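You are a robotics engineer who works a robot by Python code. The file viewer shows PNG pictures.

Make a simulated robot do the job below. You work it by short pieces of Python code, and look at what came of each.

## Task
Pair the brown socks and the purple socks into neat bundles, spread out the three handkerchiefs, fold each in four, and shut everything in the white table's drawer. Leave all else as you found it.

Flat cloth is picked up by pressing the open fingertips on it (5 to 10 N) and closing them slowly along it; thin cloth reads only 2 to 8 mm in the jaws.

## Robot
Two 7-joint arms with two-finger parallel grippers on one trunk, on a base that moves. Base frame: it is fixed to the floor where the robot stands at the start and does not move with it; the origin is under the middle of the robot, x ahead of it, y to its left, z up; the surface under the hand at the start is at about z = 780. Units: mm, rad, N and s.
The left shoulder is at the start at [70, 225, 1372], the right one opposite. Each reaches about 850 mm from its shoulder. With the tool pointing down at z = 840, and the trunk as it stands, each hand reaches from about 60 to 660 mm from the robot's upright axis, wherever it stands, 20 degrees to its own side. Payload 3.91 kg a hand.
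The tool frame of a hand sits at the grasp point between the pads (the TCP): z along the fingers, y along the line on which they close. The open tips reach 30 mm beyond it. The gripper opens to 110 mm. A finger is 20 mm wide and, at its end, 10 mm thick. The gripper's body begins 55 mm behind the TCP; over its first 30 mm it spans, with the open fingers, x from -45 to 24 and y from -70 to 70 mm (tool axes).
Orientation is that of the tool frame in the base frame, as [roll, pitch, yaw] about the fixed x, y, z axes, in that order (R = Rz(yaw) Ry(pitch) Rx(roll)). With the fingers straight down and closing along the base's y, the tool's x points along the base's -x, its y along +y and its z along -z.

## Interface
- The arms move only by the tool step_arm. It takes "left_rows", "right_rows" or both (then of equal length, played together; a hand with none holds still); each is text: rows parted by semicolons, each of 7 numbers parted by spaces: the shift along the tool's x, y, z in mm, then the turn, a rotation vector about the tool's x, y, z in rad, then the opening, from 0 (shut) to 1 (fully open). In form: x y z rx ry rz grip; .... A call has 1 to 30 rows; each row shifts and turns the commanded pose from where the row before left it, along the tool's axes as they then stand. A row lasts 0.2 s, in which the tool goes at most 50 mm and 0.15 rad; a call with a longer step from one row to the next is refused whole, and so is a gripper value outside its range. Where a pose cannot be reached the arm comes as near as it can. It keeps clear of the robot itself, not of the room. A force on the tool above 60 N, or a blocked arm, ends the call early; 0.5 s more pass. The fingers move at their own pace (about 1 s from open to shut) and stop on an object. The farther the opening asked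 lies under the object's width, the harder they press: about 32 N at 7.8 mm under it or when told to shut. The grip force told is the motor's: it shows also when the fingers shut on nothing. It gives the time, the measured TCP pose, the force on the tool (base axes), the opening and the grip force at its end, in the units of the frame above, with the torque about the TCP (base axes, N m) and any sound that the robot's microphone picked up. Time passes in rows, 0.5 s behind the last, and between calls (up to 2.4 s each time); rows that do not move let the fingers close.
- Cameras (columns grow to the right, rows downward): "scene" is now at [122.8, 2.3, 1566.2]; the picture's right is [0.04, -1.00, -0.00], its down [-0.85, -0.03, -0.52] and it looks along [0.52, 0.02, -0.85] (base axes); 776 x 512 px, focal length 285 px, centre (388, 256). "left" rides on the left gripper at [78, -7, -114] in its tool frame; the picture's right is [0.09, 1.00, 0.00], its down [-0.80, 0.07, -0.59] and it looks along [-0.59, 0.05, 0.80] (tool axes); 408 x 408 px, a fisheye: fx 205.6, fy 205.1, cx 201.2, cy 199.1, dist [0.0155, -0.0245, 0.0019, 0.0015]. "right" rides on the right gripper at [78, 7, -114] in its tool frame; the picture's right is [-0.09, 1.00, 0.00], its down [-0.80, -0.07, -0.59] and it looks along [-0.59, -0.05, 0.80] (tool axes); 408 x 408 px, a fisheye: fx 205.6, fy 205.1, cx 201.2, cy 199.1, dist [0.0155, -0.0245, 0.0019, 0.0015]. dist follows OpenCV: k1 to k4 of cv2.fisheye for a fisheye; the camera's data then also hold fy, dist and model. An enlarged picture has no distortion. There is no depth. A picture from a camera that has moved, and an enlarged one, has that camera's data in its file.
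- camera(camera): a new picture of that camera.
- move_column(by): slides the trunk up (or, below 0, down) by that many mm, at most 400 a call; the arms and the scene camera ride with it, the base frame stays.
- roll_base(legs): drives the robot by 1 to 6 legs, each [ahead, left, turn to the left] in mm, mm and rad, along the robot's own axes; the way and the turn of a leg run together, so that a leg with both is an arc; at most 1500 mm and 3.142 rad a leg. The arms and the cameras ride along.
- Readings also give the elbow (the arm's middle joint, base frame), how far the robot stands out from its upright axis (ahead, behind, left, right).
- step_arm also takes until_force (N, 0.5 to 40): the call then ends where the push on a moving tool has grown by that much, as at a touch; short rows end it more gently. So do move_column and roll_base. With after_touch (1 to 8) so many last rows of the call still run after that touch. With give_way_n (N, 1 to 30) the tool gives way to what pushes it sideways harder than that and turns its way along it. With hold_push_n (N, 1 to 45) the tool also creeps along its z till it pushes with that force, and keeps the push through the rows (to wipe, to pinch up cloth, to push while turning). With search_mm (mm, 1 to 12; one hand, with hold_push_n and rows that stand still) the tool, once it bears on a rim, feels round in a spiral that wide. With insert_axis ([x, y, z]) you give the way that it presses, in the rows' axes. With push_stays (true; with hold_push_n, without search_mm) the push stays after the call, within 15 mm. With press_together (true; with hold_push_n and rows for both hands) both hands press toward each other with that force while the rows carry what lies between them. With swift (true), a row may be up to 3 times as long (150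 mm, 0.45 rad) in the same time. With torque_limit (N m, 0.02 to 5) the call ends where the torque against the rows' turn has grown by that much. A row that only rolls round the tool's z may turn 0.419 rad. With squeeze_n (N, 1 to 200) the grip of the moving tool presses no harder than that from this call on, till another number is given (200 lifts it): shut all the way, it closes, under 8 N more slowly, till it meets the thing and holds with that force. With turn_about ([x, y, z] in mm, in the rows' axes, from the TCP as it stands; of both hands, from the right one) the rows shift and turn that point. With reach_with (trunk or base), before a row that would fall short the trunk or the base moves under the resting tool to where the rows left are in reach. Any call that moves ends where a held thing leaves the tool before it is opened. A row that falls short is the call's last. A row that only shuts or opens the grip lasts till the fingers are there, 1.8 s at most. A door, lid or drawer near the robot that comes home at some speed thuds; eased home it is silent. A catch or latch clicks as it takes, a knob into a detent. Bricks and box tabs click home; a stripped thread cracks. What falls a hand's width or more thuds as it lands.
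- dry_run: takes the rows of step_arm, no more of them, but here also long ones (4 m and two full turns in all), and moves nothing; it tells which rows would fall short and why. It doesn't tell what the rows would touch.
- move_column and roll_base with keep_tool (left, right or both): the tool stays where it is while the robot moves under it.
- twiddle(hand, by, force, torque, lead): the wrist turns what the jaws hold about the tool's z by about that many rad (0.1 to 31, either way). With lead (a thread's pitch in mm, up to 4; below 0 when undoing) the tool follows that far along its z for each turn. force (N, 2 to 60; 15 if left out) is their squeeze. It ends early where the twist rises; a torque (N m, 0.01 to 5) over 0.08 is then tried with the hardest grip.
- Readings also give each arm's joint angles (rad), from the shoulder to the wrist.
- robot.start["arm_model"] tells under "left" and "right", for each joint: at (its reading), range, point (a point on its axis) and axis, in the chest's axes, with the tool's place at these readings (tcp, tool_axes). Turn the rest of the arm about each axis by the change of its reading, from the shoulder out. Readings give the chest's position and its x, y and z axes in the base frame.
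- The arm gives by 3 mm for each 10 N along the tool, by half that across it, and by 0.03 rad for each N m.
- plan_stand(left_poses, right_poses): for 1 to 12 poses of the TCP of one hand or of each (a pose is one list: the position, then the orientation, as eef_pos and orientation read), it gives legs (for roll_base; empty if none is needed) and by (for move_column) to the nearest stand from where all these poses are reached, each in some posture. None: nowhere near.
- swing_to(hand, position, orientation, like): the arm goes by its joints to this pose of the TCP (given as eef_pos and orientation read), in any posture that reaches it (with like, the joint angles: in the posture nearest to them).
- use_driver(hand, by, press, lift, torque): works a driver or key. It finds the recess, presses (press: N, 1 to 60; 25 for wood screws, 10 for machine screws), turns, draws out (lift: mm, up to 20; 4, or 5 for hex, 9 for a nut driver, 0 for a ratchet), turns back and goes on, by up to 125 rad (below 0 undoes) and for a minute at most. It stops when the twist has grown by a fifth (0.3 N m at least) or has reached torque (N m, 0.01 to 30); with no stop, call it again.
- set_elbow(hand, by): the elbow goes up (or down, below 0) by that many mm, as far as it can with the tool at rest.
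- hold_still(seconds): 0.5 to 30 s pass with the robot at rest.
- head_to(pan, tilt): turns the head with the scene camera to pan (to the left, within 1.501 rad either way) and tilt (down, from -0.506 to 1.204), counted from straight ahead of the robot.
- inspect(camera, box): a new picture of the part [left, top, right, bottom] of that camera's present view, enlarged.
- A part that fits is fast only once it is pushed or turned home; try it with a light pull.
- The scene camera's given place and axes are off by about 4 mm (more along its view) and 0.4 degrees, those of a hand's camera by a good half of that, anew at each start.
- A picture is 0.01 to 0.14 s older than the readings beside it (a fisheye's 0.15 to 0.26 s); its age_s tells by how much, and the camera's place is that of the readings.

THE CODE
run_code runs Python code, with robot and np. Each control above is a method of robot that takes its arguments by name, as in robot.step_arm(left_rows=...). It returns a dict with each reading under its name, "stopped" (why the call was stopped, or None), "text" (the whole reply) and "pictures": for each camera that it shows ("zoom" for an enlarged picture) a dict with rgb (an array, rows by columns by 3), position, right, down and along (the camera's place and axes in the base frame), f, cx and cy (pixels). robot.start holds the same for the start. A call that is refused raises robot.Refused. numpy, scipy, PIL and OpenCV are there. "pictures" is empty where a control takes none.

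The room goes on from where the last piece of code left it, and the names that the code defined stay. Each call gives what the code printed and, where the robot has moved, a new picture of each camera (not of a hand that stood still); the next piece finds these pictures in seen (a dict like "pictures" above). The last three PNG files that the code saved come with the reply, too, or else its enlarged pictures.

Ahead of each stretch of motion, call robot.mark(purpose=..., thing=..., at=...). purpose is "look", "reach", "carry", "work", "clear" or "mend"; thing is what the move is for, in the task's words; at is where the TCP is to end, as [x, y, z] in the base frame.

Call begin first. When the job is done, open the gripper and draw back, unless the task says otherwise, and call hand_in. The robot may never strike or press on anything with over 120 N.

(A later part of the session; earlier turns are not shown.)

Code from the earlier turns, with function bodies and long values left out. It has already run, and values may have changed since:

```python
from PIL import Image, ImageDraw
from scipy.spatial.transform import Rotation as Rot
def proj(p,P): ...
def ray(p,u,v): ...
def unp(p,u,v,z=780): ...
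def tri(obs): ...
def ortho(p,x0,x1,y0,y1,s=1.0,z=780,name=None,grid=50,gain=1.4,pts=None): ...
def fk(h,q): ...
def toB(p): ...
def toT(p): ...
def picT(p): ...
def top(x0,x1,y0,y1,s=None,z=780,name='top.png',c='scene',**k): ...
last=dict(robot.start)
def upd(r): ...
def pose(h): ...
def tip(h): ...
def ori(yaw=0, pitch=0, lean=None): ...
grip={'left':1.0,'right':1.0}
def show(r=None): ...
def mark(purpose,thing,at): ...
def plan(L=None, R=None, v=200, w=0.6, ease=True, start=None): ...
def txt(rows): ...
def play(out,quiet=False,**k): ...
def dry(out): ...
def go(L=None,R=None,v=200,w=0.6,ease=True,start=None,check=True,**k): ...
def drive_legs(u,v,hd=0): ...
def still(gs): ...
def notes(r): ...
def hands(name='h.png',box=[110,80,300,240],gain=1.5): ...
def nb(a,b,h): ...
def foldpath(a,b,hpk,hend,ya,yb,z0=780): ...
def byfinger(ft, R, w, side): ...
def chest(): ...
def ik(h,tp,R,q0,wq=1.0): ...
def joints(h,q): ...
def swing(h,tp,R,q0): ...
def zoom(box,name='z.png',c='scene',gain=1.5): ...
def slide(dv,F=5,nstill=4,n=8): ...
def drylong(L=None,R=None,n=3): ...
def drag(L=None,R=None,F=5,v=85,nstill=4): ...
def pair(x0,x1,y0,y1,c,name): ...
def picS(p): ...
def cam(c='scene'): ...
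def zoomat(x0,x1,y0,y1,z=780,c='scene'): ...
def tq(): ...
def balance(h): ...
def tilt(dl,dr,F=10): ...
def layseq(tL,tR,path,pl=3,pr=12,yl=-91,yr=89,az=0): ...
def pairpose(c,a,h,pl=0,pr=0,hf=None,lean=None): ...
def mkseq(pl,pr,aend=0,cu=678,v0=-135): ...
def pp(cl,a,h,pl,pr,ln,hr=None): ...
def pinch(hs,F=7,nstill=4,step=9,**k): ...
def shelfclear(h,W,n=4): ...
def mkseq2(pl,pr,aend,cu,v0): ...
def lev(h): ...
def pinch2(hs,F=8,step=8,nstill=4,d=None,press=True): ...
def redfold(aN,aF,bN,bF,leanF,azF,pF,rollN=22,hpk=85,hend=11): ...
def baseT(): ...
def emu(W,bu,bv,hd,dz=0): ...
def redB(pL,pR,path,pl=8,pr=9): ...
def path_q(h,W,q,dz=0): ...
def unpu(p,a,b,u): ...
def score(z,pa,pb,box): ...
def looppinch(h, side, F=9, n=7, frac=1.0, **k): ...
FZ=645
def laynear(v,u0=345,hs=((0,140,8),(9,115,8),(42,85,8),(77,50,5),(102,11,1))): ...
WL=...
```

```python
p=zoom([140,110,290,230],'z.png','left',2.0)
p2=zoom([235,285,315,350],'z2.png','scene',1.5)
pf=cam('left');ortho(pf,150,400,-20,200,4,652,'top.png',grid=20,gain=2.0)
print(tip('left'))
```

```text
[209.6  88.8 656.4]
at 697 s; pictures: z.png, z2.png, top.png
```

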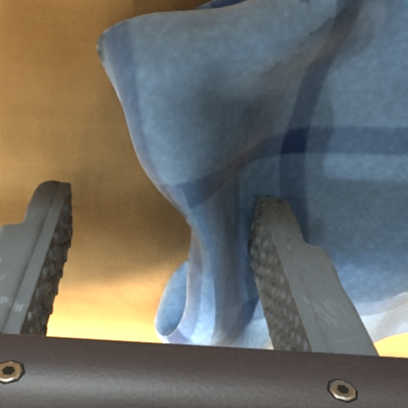

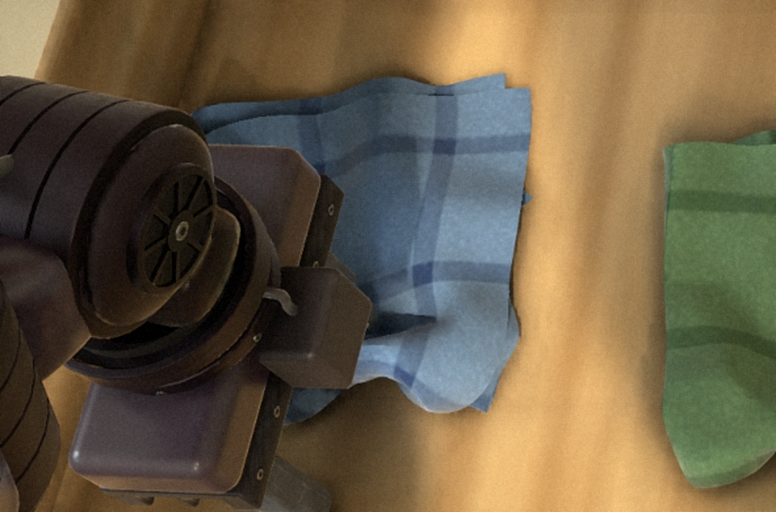

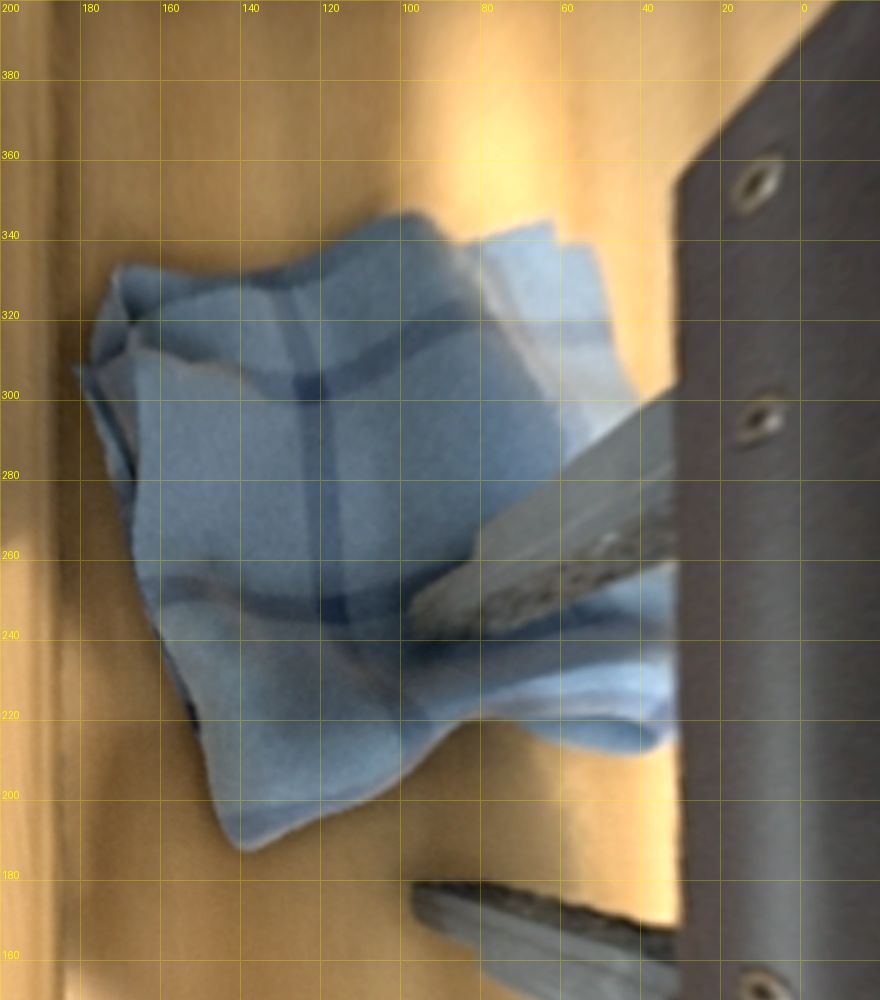

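```python
mark('work','blue handkerchief',[160,76,690])
r=go(L=[([190,78,FZ+11],None,58),([166,74,FZ+13],None,58),([150,74,FZ+45],None,58)],v=[50,55,90])
p=zoom([110,40,340,230],'z.png','left',2.0)
p2=zoom([235,285,315,350],'z2.png','scene',1.5)
pf=cam('left');ortho(pf,150,400,-20,200,4,652,'top.png',grid=20,gain=2.0)
```

```text
at 699 s; pictures: scene, left, z.png, z2.png, top.png
```

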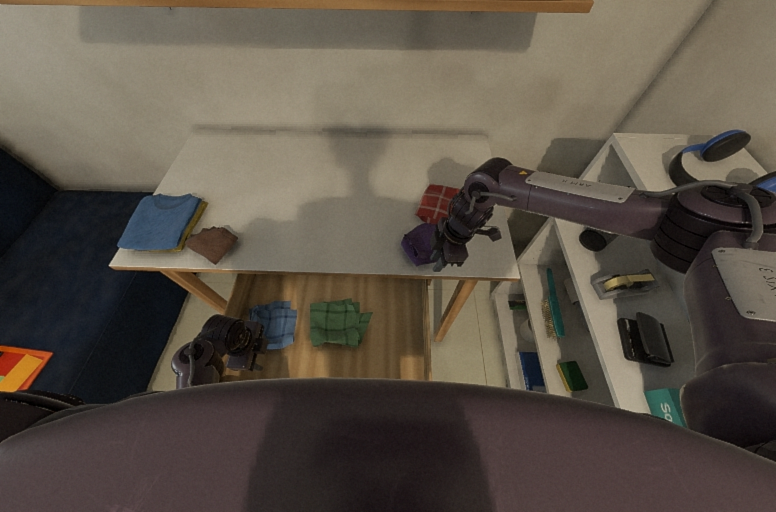

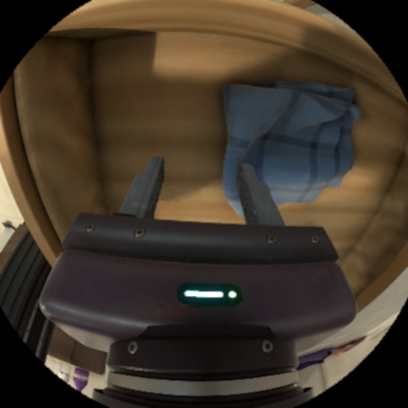

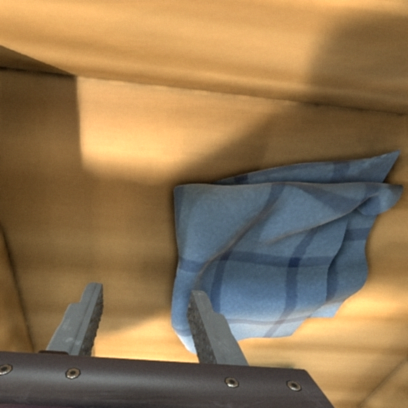

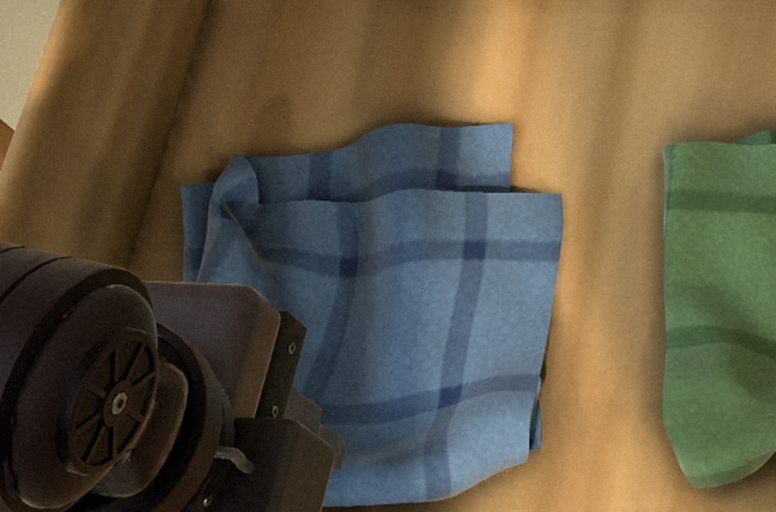

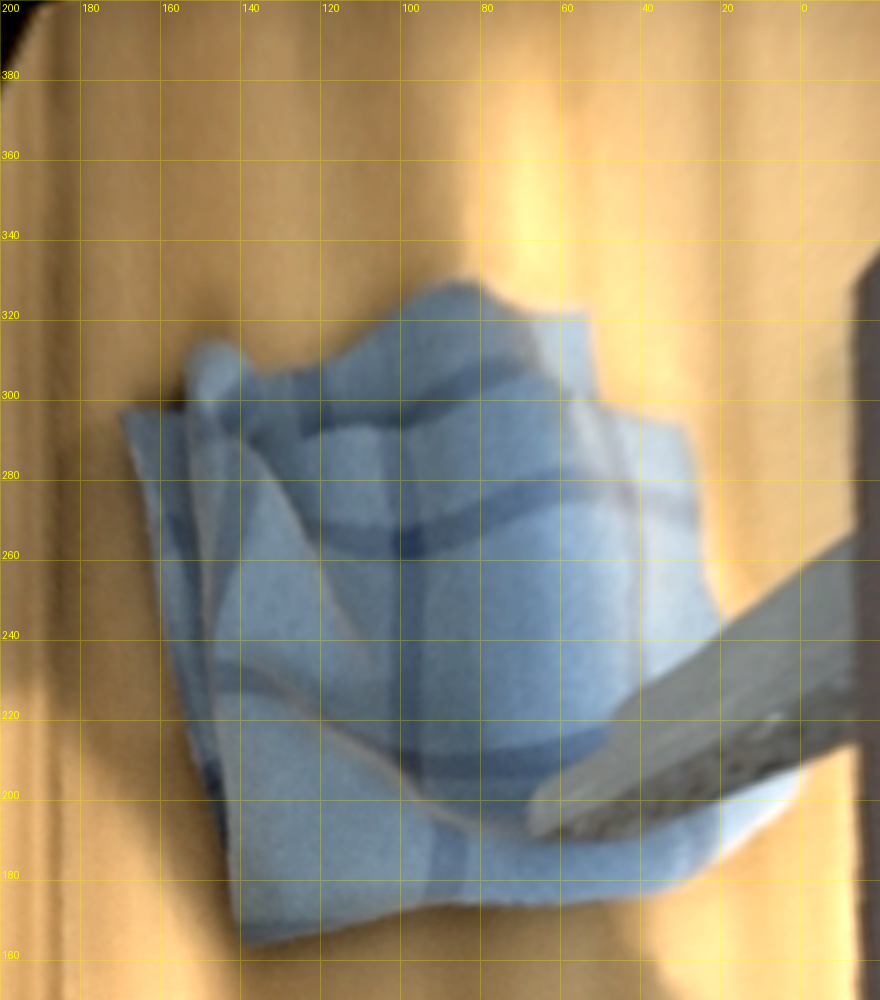

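```python
mark('clear','blue handkerchief',[200,170,860])
r=go(L=[([155,85,760],None,58),([200,170,830],None,58)],v=[150,170])
pf=cam('left')
p=zoom([120,120,330,260],'z.png','left',2.0)
p2=zoom([240,290,310,360],'z2.png','scene',1.5)
ortho(p2,140,380,-20,200,4,652,'top.png',grid=20,gain=1.6)
```

```text
at 702 s; pictures: scene, left, z.png, z2.png, top.png
```

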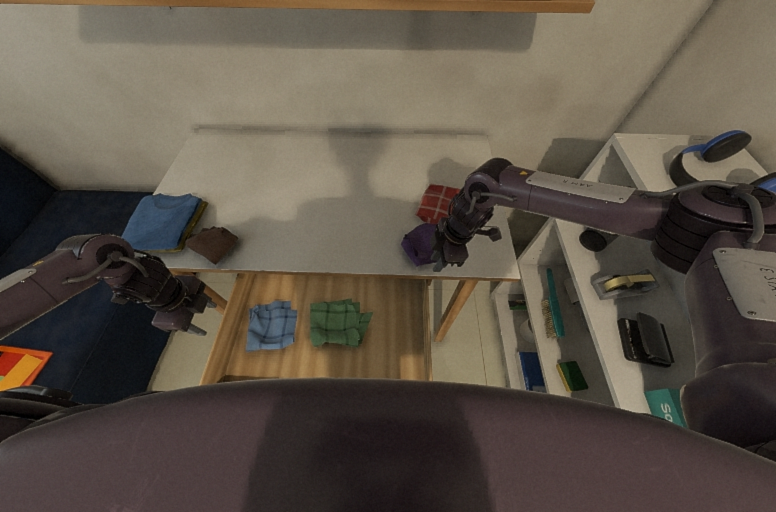

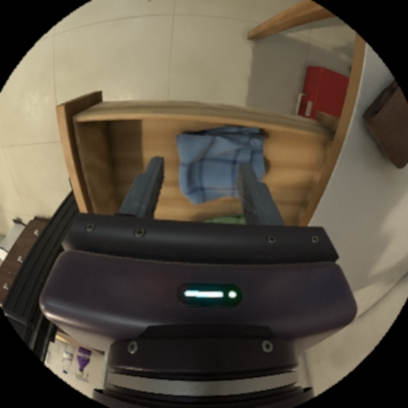

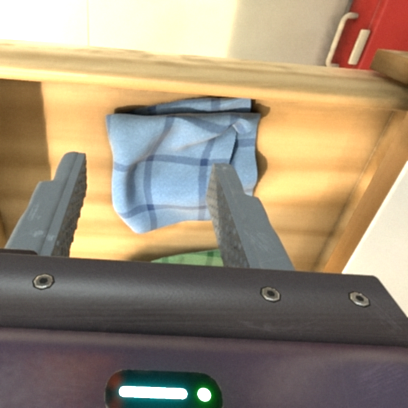

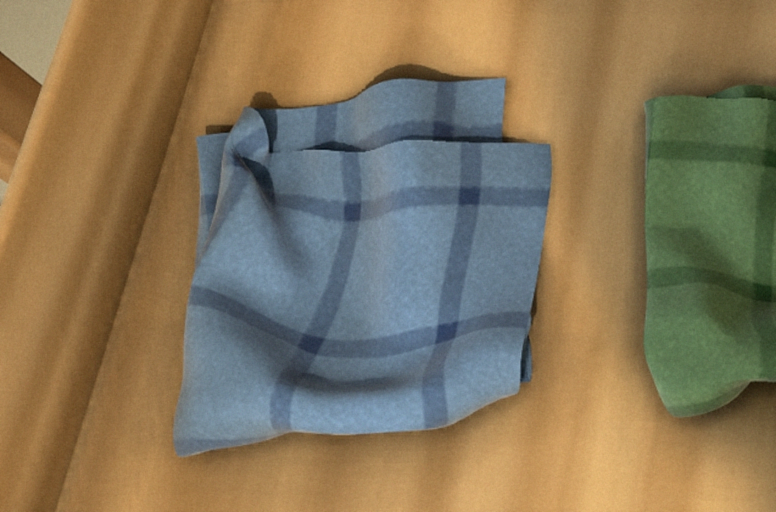

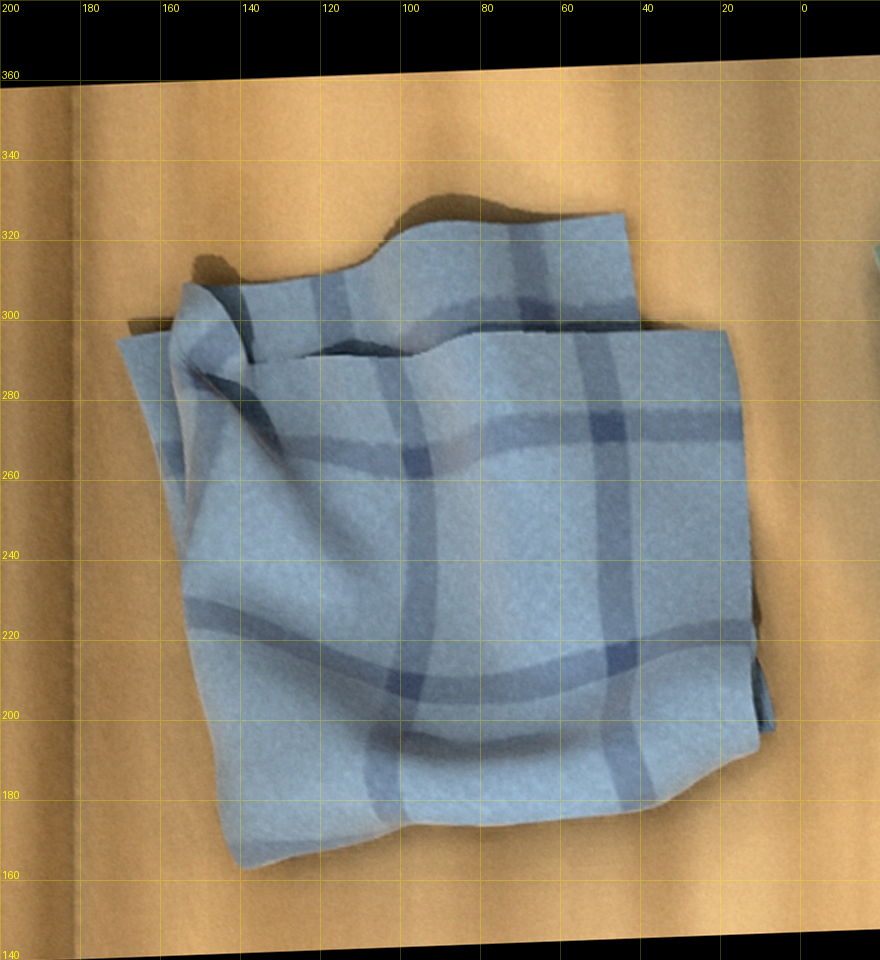

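```python
p=zoom([330,60,408,190],'z.png','left',2.2)
p2=zoom([178,218,246,270],'z2.png','scene',2.2)
p3=zoom([25,70,185,215],'z3.png','right',2.2)
```

```text
at 702 s; pictures: z.png, z2.png, z3.png
```

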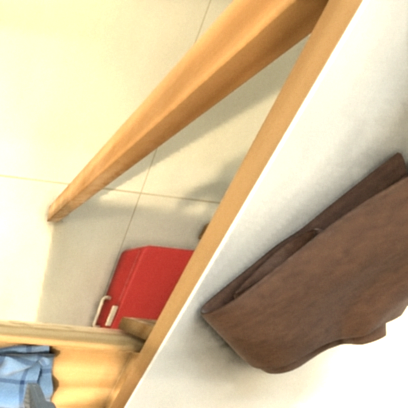

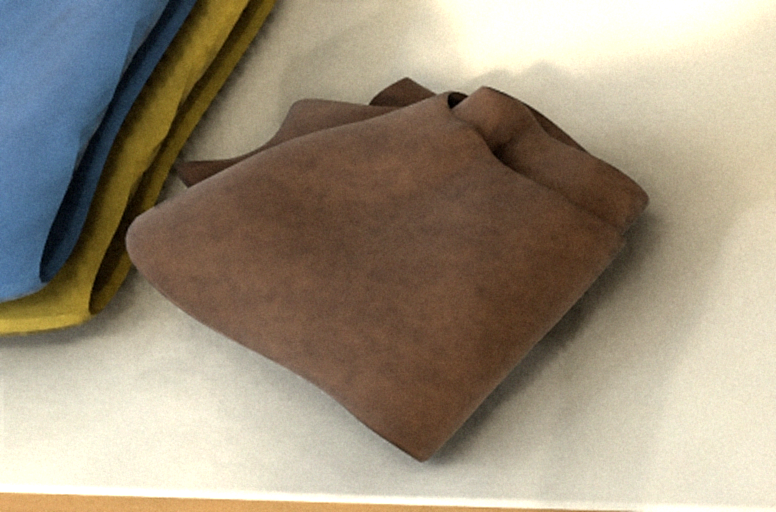

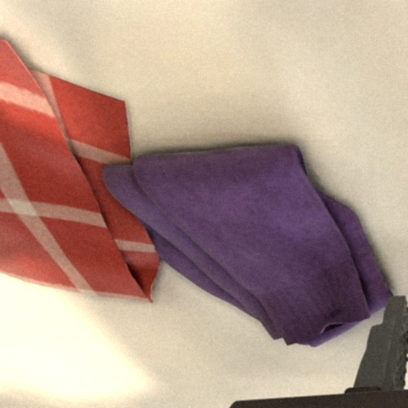

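```python
def dl(L=None,R=None):
    import io,contextlib
    with contextlib.redirect_stdout(io.StringIO()): t=drylong(L,R)
    return t[:230].replace('\n',' ')
for dz in (-80,-120,-160):
  for pt in (0,-15):
    Rn=ori(-120,pt)
    print('brown',dz,pt,dl(L=emu([([330,240,840],Rn),([450,268,800],Rn),([450,268,783],Rn),([490,246,783],Rn),([470,240,880],Rn)],-135.7,-280.7,0,dz)))
for (bv,hd,dz) in ((-300,0,-120),(-350,0,-120),(-350,0,-160),(-400,0,-160),(-330,0,-140)):
  for pl in (0,20):
    RL=ori(-65,pl);RR=ori(76,0)
    L=[([400,-250,850],RL),([453,-382,800],RL),([453,-382,783],RL),([490,-365,783],RL),([480,-360,880],RL)]
    Rr=[([600,-500,850],RR),([692,-457,800],RR),([692,-457,781],RR),([665,-450,781],RR),([630,-440,925],RR)]
    print(bv,hd,dz,pl,dl(emu(L,40,bv,hd,dz),emu(Rr,40,bv,hd,dz)))
```

```text
brown -80 0 left hand would fall short: row 4 (row 4: the arm is stretched; short by 13.0 mm and 0.0 rad; another posture of the arm reaches the last pose; with reach_with the robot looks for a place from which the rows are in reach)
brown -80 -15 every row is in reach
brown -120 0 left hand would fall short: row 4, 5 (row 4: joint 3 at its end (1 is at the shoulder); short by 45.0 mm and 0.0 rad; another posture of the arm reaches the last pose; with reach_with the robot looks for a place from which the row
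brown -120 -15 every row is in reach
brown -160 0 left hand would fall short: row 4, 5 (row 4: joint 3 at its end (1 is at the shoulder); short by 43.0 mm and 0.0 rad; another posture of the arm reaches the last pose; with reach_with the robot looks for a place from which the row
brown -160 -15 every row is in reach
-300 0 -120 0 every row is in reach
-300 0 -120 20 every row is in reach
-350 0 -120 0 every row is in reach
-350 0 -120 20 every row is in reach
-350 0 -160 0 every row is in reach
-350 0 -160 20 every row is in reach
-400 0 -160 0 every row is in reach
-400 0 -160 20 every row is in reach
-330 0 -140 0 every row is in reach
-330 0 -140 20 every row is in reach
at 702 s; pictures: scene
```

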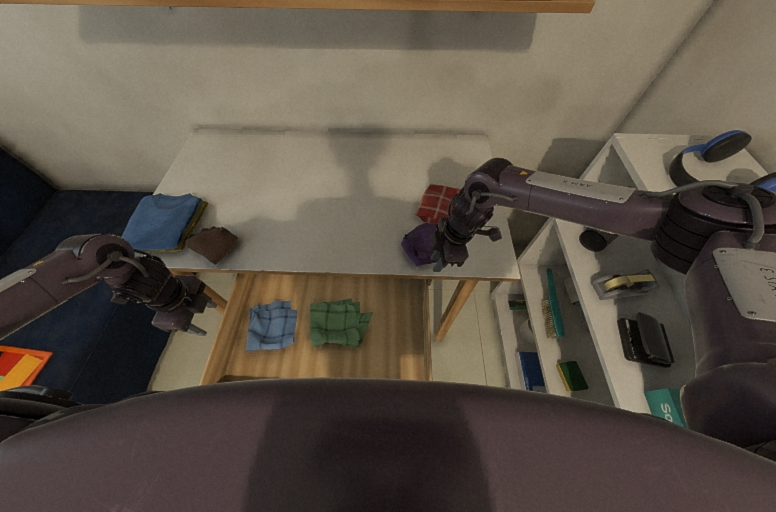

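```python
print(np.round(last['left_joint angles'],2).tolist(),toT(last['left_elbow']).round())
mark('reach','brown socks',[450,268,813])
r=upd(robot.move_column(by=-120,keep_tool='both'));notes(r)
print(tip('left').round(),tip('right').round(),toT(last['left_elbow']).round(),toT(last['right_elbow']).round(),last['chest position'],np.round(last['left_joint angles'],2).tolist())
pr=zoom([280,40,408,260],'z.png','right',2.0);pl=zoom([0,150,130,380],'z2.png','left',2.0)
```

```text
[-0.19, 1.35, -0.25, 1.74, -1.16, -0.29, 0.12] [ -59.  235. 1237.]
[201. 171. 830.] [ 367. -389.  850.] [ -38.  229. 1280.] [ 188. -667. 1181.] [-100.6, -292.5, 1190.1] [-0.09, 1.91, -0.4, 2.02, -0.99, 0.1, 0.43]
at 705 s; pictures: scene, z.png, z2.png
```

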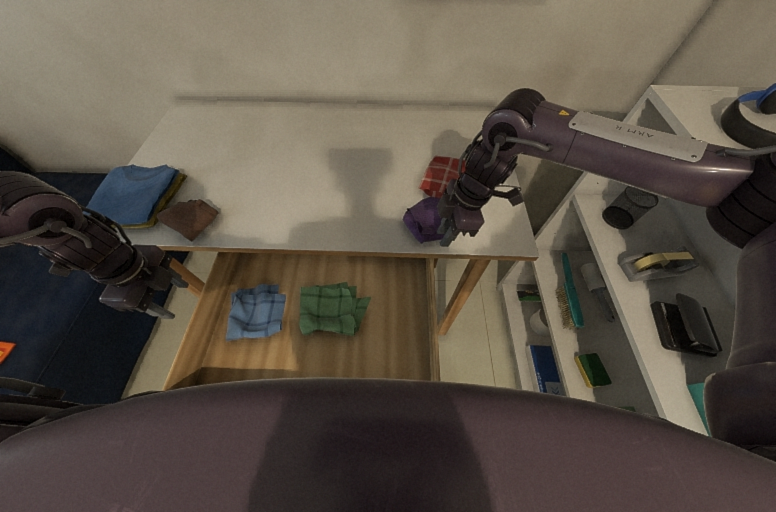

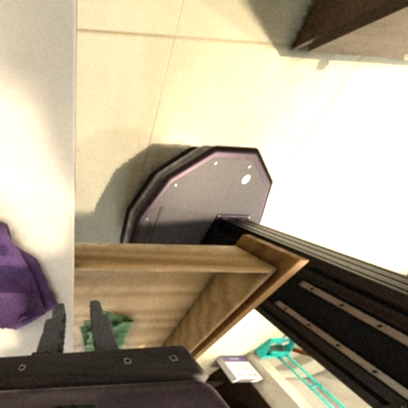

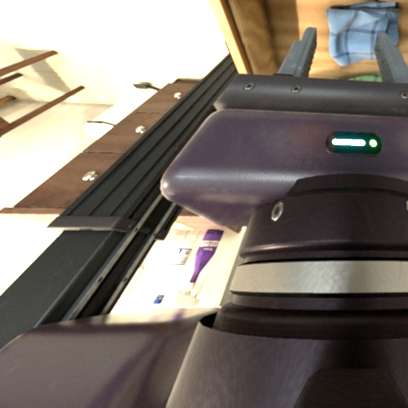

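```python
def unpv(p,a,b,v):
    D=ray(p,a,b);o=np.array(p['position']);return o+D*(v-o[1])/D[1]
for v in (-231,-281,-331):
    print(v,[unpv(pl,a,b,v).round() for a,b in ((236,72),(165,237),(55,222),(132,226),(115,310))])
for v in (-231,-281,-331):
    print(v,[unpv(pr,a,b,v).round() for a,b in ((262,330),(375,405),(408,280),(225,222))])
pf=cam('right');Image.fromarray(np.clip(pf['rgb']*1.5,0,255).astype(np.uint8)).resize((816,816)).save('r.png')
print(proj(pf,[[-191,-281,z] for z in (300,500,650,750,850,950)]).round()*2)
```

```text
-231 [array([-229., -231.,  454.]), array([-108., -231.,  925.]), array([-323., -231.,  908.]), array([-181., -231.,  911.]), array([-116., -231., 1001.])]
-281 [array([-273., -281.,  400.]), array([-140., -281.,  920.]), array([-377., -281.,  901.]), array([-220., -281.,  905.]), array([-148., -281., 1004.])]
-331 [array([-317., -331.,  346.]), array([-172., -331.,  915.]), array([-431., -331.,  895.]), array([-259., -331.,  899.]), array([-180., -331., 1007.])]
-231 [array([ -93., -231.,  733.]), array([-148., -231.,  905.]), array([-906., -231.,  469.]), array([-711., -231., -301.])]
-281 [array([  -5., -281.,  779.]), array([ -49., -281.,  918.]), array([-664., -281.,  565.]), array([-506., -281.,  -59.])]
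-331 [array([  84., -331.,  825.]), array([  50., -331.,  932.]), array([-421., -331.,  661.]), array([-300., -331.,  183.])]
[[676. 218.]
 [734. 272.]
 [786. 332.]
 [822. 382.]
 [858. 442.]
 [888. 510.]]
at 705 s; pictures: r.png
```

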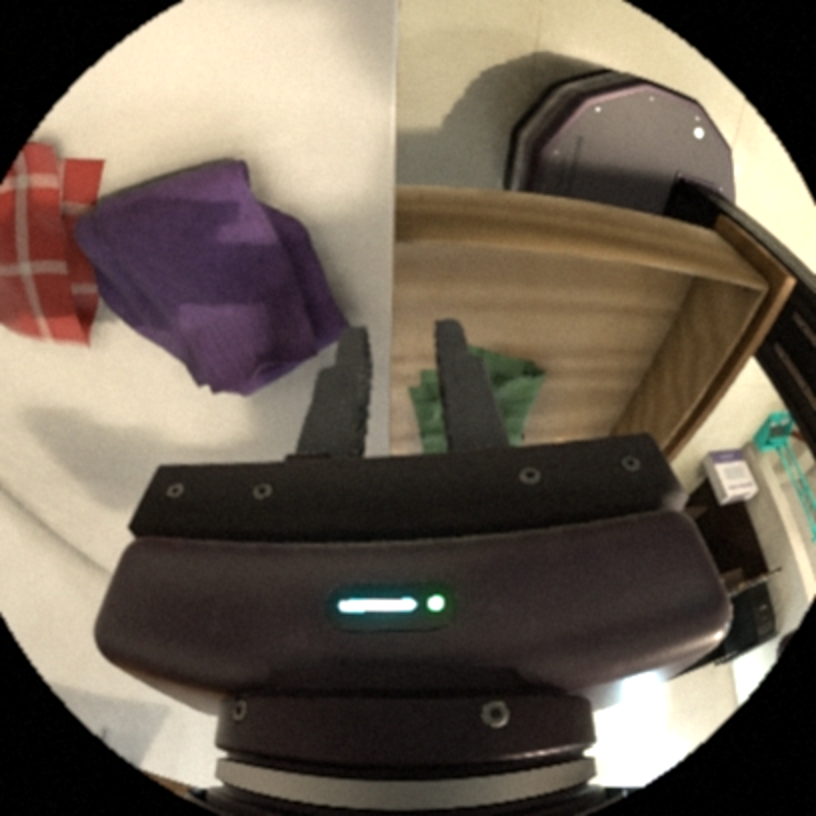

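```python
RL=ori(-65,0);RR=ori(76,0)
L=[([400,-250,850],RL),([453,-382,800],RL),([453,-382,783],RL),([490,-365,783],RL),([480,-360,880],RL)]
Rr=[([600,-500,850],RR),([692,-457,800],RR),([695,-457,781],RR),([665,-450,781],RR),([630,-440,925],RR)]
for bu in (0,10,20,30):
    print(bu,dl(emu(L,bu,-300,0,0),emu(Rr,bu,-300,0,0)))
Rn=ori(-120,0)
print(dl(L=emu([([400,240,840],Rn),([450,268,800],Rn),([450,268,783],Rn),([490,246,783],Rn),([470,240,880],Rn),([250,150,860],ori(-100)),([110,95,750],ori(-90)),([110,95,655],ori(-90))],25,-300,0,0)))
```

```text
0 right hand would fall short: row 2, 3 (row 2: joint 3 at its end (1 is at the shoulder); short by 24.0 mm and 0.0 rad; another posture of the arm reaches the last pose; with reach_with the robot looks for a place from which the ro
10 right hand would fall short: row 2, 3 (row 2: joint 3 at its end (1 is at the shoulder); short by 13.0 mm and 0.0 rad; another posture of the arm reaches the last pose; with reach_with the robot looks for a place from which the ro
20 right hand would fall short: row 3 (row 3: joint 3 at its end (1 is at the shoulder); short by 17.0 mm and 0.0 rad; another posture of the arm reaches the last pose; with reach_with the robot looks for a place from which the rows 
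30 every row is in reach
every row is in reach
at 705 s; pictures: scene
```

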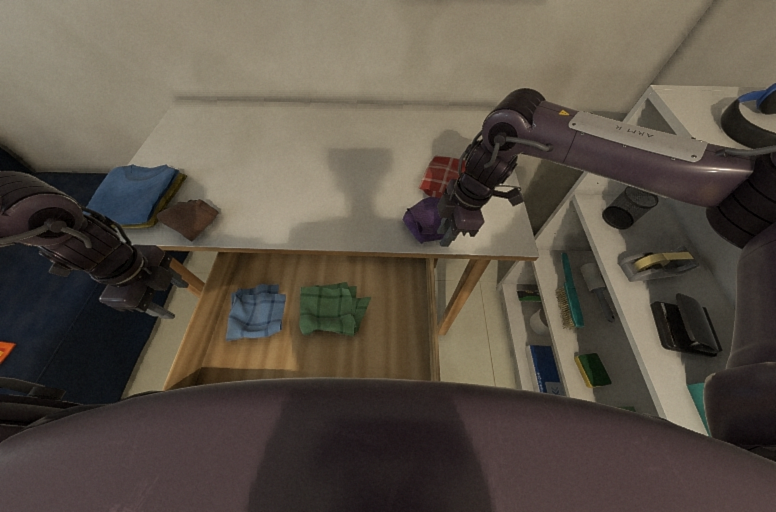

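```python
r=upd(robot.roll_base(legs=drive_legs(40,-300,np.radians(3))));notes(r)
print(baseT(),tip('left').round(),tip('right').round(),pose('left')[1].round(2).tolist())
p=zoom([200,0,408,200],'z.png','left',2.2)
pf=cam('left');ortho(pf,350,560,160,390,4,795,'top.png',grid=20,gain=2.2)
```

```text
(array([  45.5, -302.9]), np.float64(3.168456607073453)) [353. 169. 829.] [ 549. -381.  850.] [[-0.06, 1.0, -0.0], [1.0, 0.06, -0.0], [-0.0, -0.0, -1.0]]
at 707 s; pictures: scene, right, left, z.png, top.png
```

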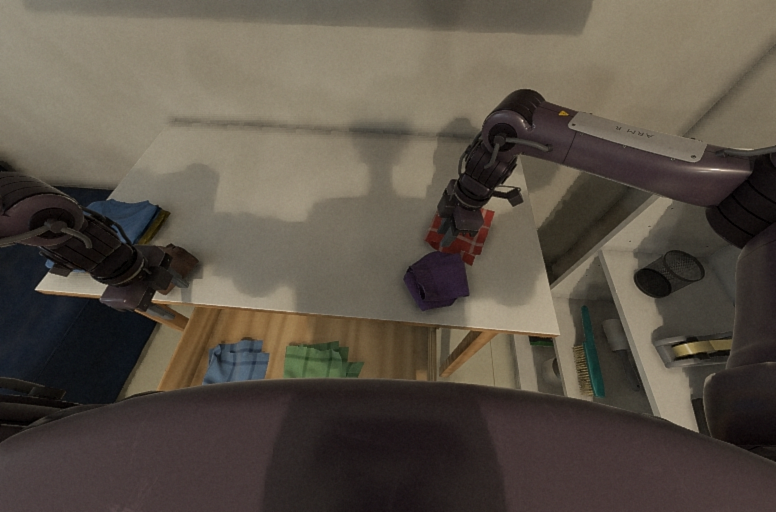

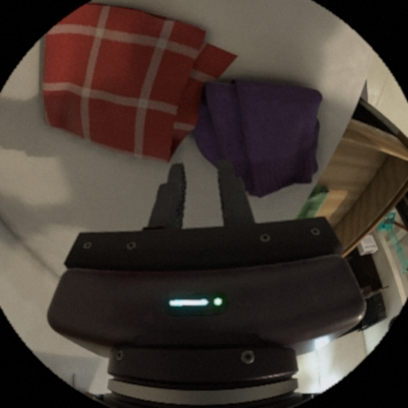

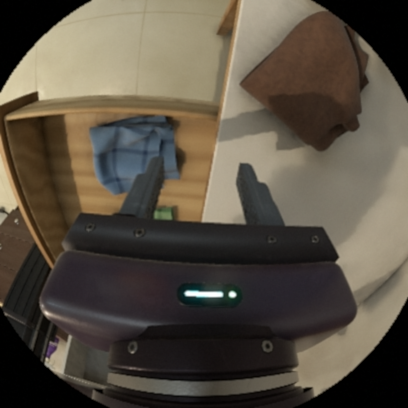

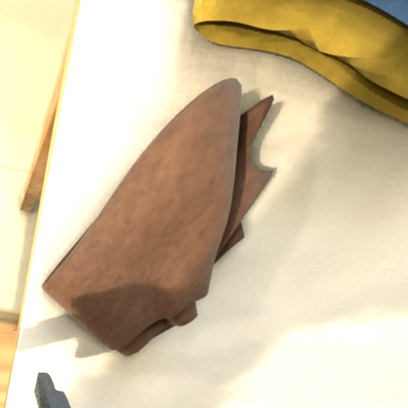

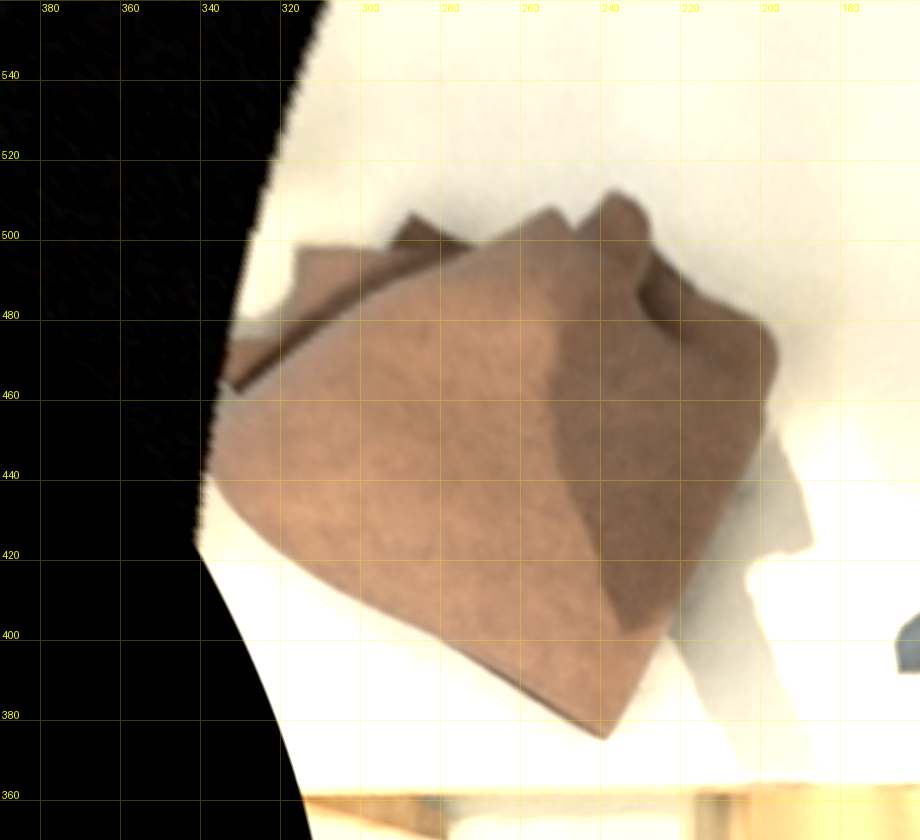

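```python
Rn=ori(-117,0,(1.6,-27))
mark('reach','brown socks',[442,266,813])
r=go(L=[([410,238,838],ori(-108),92),([441,266,822],Rn,100),([441.5,266.5,792],Rn,100)],v=[170,130,80])
T0=np.array(last['left_wrist_torque'])
r=upd(robot.step_arm(left_rows=still([grip['left']]*5),hold_push_n=9,push_stays=True));notes(r)
print(tip('left').round(1),lev('left'),last['left_contact_force'],np.round(pose('left')[1].T@toT(np.array(last['left_wrist_torque'])-T0),2).tolist())
p=zoom([90,60,320,230],'z.png','left',2.0)
```

```text
[443.2 265.9 785.1] 2.33 [-0.1, 0.4, 5.4] [-0.63, 0.22, 0.12]
at 711 s; pictures: scene, left, z.png
```

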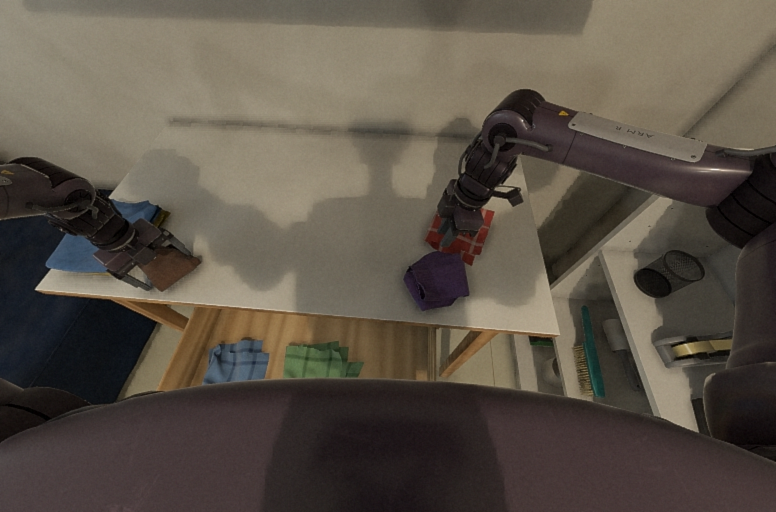

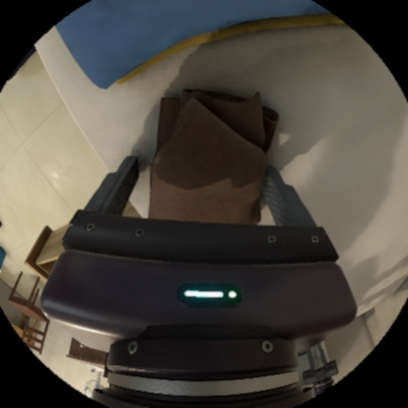

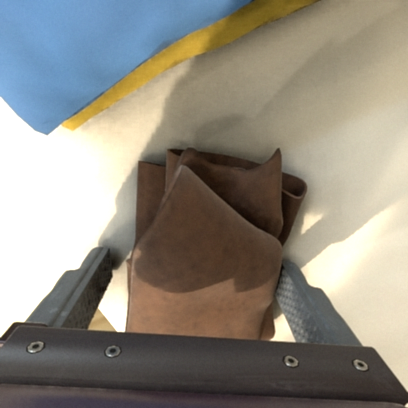

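```python
def gather(h,side,t=6.5,F=8,n=9,wend=16,amax=8,a0=None):
    # the finger on 'side' (+1: tool +y) rests on a stack t thick; the other sweeps along the table
    w0=grip[h]*110;ws=np.linspace(w0,wend,n+1);a0=side*lev(h) if a0 is None else a0
    al=[np.radians(a0)]+[min(np.arcsin(min(t/(w+10),1)),np.radians(amax)) for w in ws[1:]]
    Q=[Rot.from_rotvec([-side*(a-al[0]),0,0]).as_matrix() for a in al]
    Fp=np.array([0,side*w0/2,30.]);C=[Fp-q@np.array([0,side*w/2,30.]) for q,w in zip(Q,ws)]
    rr=[np.r_[Q[i].T@(C[i+1]-C[i]),Rot.from_matrix(Q[i].T@Q[i+1]).as_rotvec(),ws[i+1]/110] for i in range(n)]
    rr+=[np.zeros(7)]*2
    return rr
rr=gather('left',+1,a0=1.6);print(np.round(rr,3))
mark('work','brown socks',[480,247,815])
r=upd(robot.step_arm(left_rows=txt(rr),hold_push_n=8));grip['left']=0.;notes(r)
print(tip('left').round(1),lev('left'),last['left_grip_width'],last['left_finger_force'],last['left_contact_force'])
p=zoom([90,60,320,230],'z.png','left',2.0)
p2=zoom([110,225,230,305],'z2.png','scene',2.0)
```

```text
[[ 0.   3.6  1.7 -0.   0.   0.   0.8]
 [ 0.   4.5  0.3 -0.   0.   0.   0.7]
 [ 0.   4.4  0.3 -0.   0.   0.   0.7]
 [ 0.   4.4  0.3 -0.   0.   0.   0.6]
 [ 0.   4.3  0.4 -0.   0.   0.   0.5]
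 [ 0.   4.1  0.4 -0.   0.   0.   0.4]
 [ 0.   4.1  0.3 -0.   0.   0.   0.3]
 [ 0.   4.7 -0.   0.   0.   0.   0.2]
 [ 0.   4.7  0.   0.   0.   0.   0.1]
 [ 0.   0.   0.   0.   0.   0.   0. ]
 [ 0.   0.   0.   0.   0.   0.   0. ]]
[480.2 246.9 782.8] 8.11 20.5 30.4 [-3.0, 0.1, 8.2]
at 715 s; pictures: scene, left, z.png, z2.png
```

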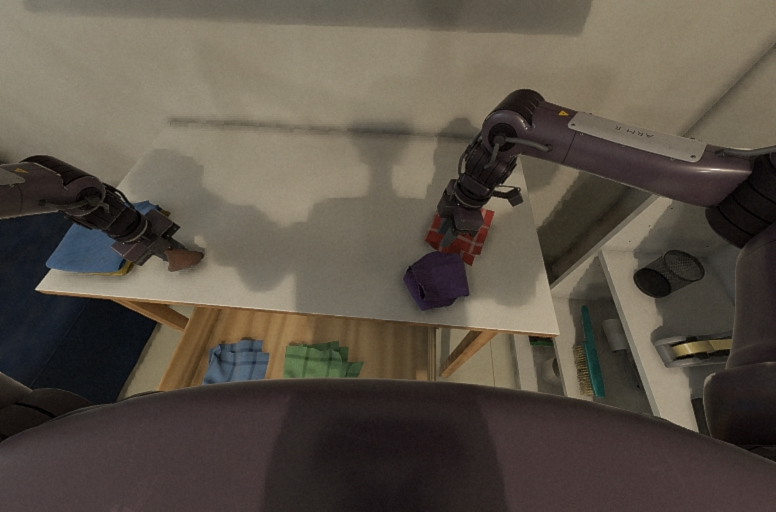

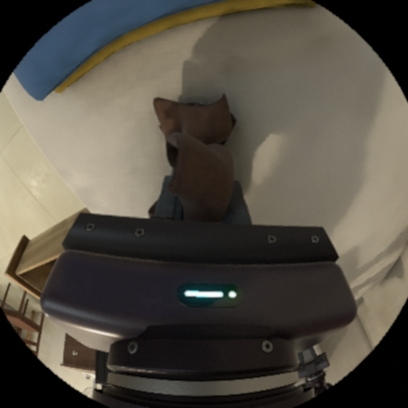

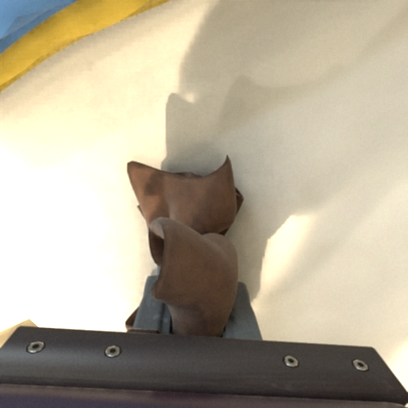

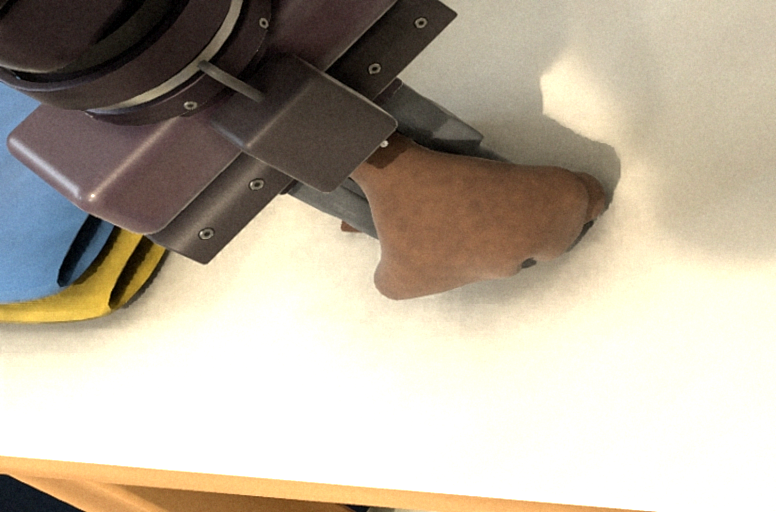

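```python
mark('carry','brown socks',[95,85,682])
r=go(L=[([470,242,815],None,0),([440,228,850],ori(-110,0,(5,-20)),0)],v=[80,110])
print(tip('left').round(1),last['left_grip_width'],last['left_finger_force'])
p=zoom([90,60,320,230],'z.png','left',2.0)
p2=zoom([100,225,220,305],'z2.png','scene',2.0)
```

```text
[439.6 227.3 846.4] 20.1 30.1
at 717 s; pictures: scene, left, z.png, z2.png
```

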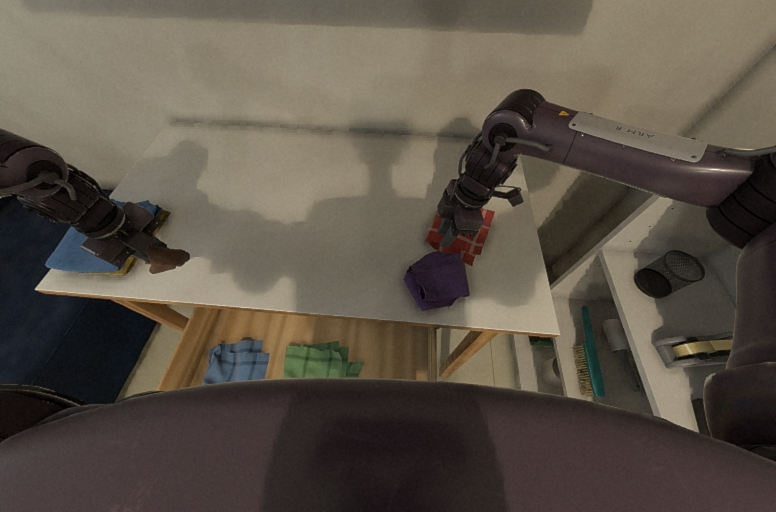

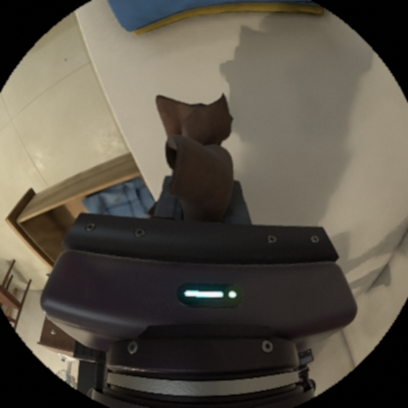

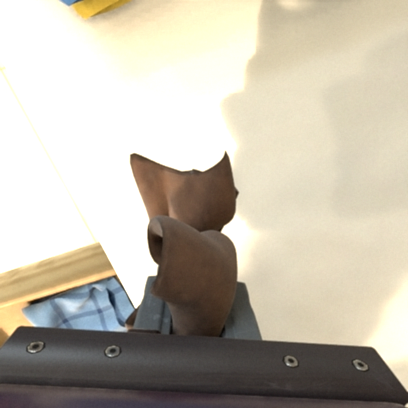

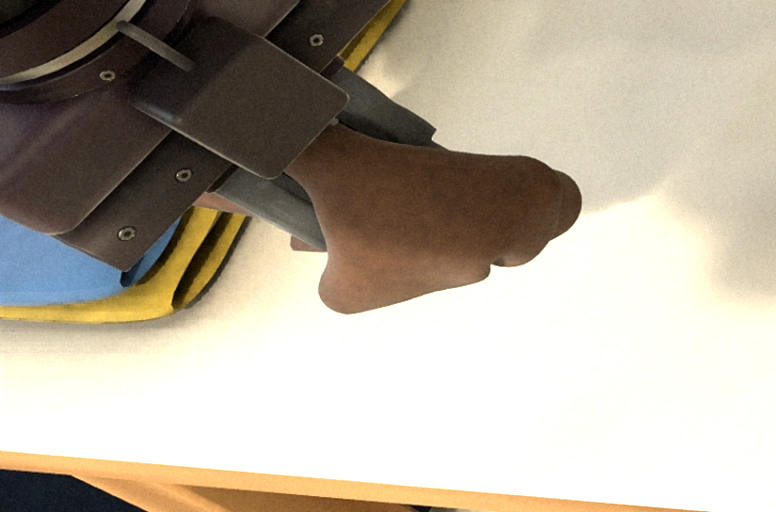

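```python
Rd=ori(-90,0,(5,180))
r=go(L=[([300,160,845],ori(-100),0),([150,98,810],ori(-92,0,(3,180)),0),([112,88,745],Rd,0)],v=[200,220,140])
pf=cam('left');ortho(pf,0,260,-60,200,3.5,645,'top.png',grid=20,gain=2.0)
print(tip('left').round(1),pf['position'].round())
```

```text
[112.7  85.4 746.5] [118. 164. 890.]
at 722 s; pictures: scene, left, top.png
```

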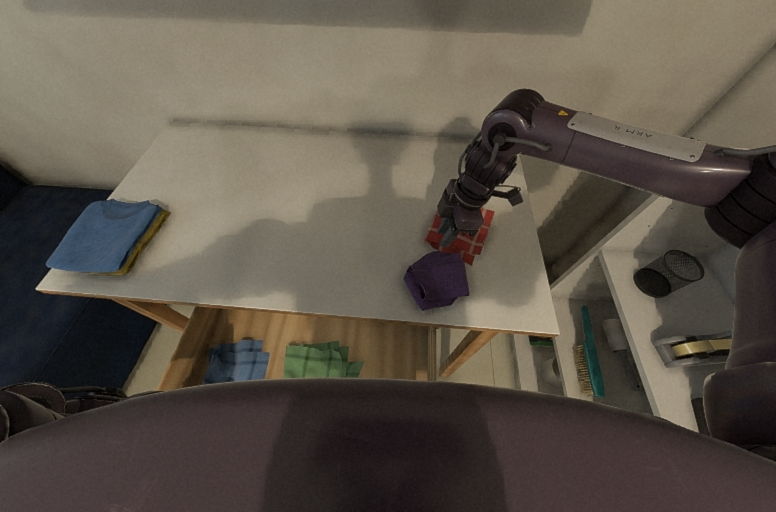

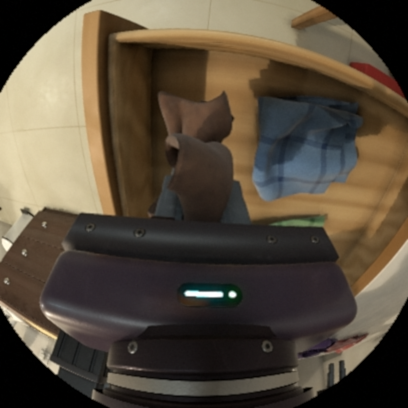

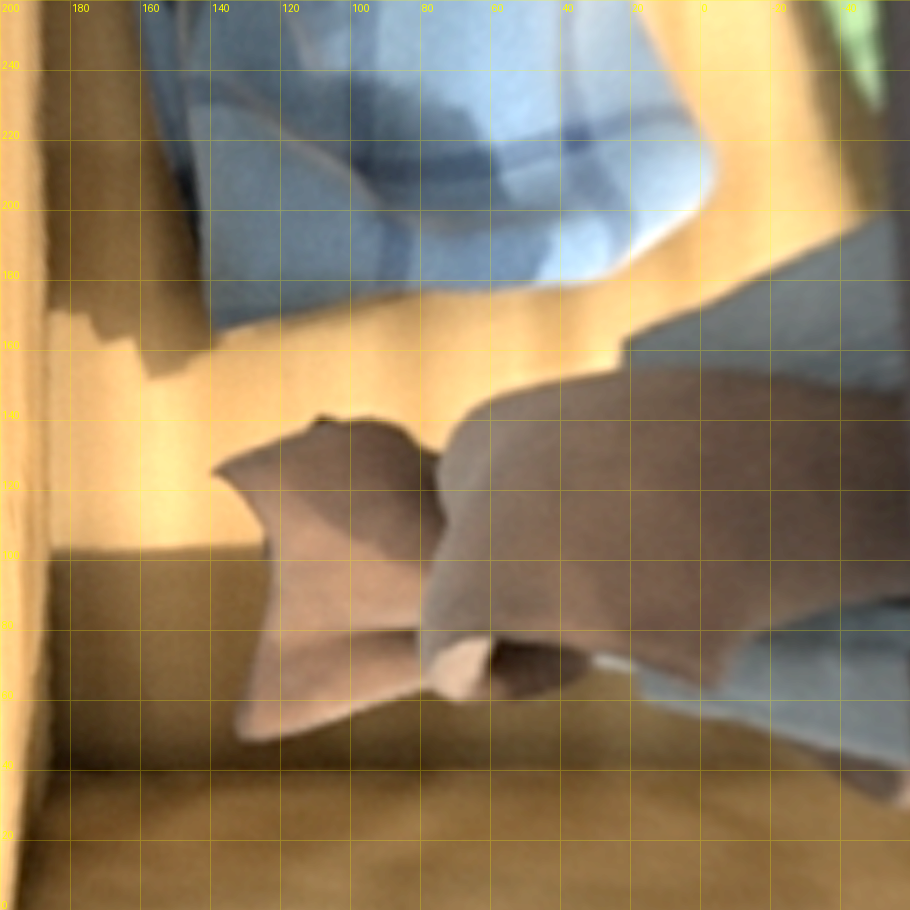

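```python
r=go(L=[([110,88,FZ+10],Rd,0)],v=100)
print(tip('left').round(1),last['left_contact_force'])
mark('clear','brown socks',[110,88,790])
r=go(L=[([110,88,FZ+10],Rd,88)],ease=False) if False else upd(robot.step_arm(left_rows=still([0.35,0.5,0.65,0.8])));grip['left']=0.8;notes(r)
p=zoom([90,60,320,230],'z.png','left',2.0)
print(last['left_contact_force'],last['left_grip_width'])
```

```text
[109.8  88.2 655. ] [0.6, 1.9, 2.7]
[0.9, -0.1, -0.5] 88.3
at 731 s; pictures: scene, left, z.png
```

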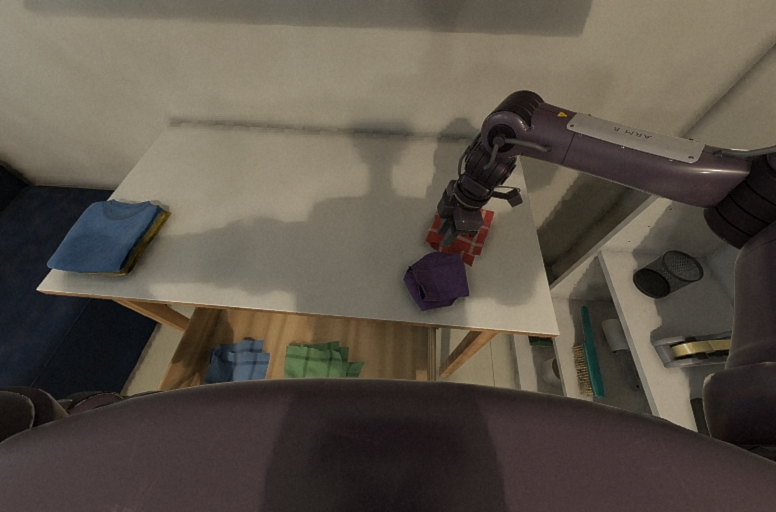

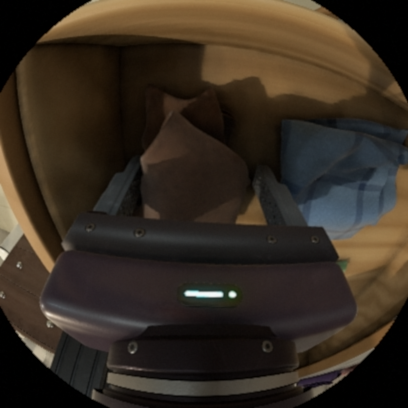

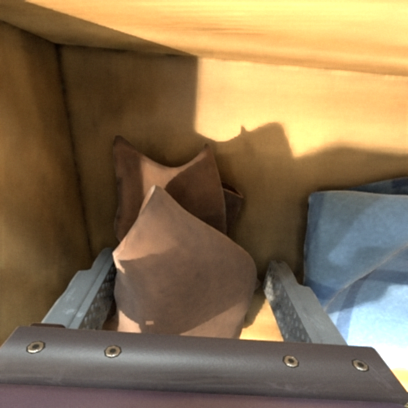

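```python
print(last['chest position'],tip('right').round(1),np.round(last['left_joint angles'],2).tolist(),toT(last['left_elbow']).round())
pS=top(390,760,-570,-270,name='top.png',grid=20,z=787,gain=1.8)
pR=cam('right');ortho(pR,390,760,-570,-270,2.6,787,'t2.png',grid=20,gain=1.9)
zoom([170,50,340,210],'z.png','right',2.2)
```

```text
[76.7, -293.0, 1192.3] [ 549.6 -381.2  849.8] [1.09, 1.72, -2.4, 2.13, -0.39, -0.47, 0.01] [  49.  224. 1194.]
at 731 s; pictures: top.png, t2.png, z.png
```

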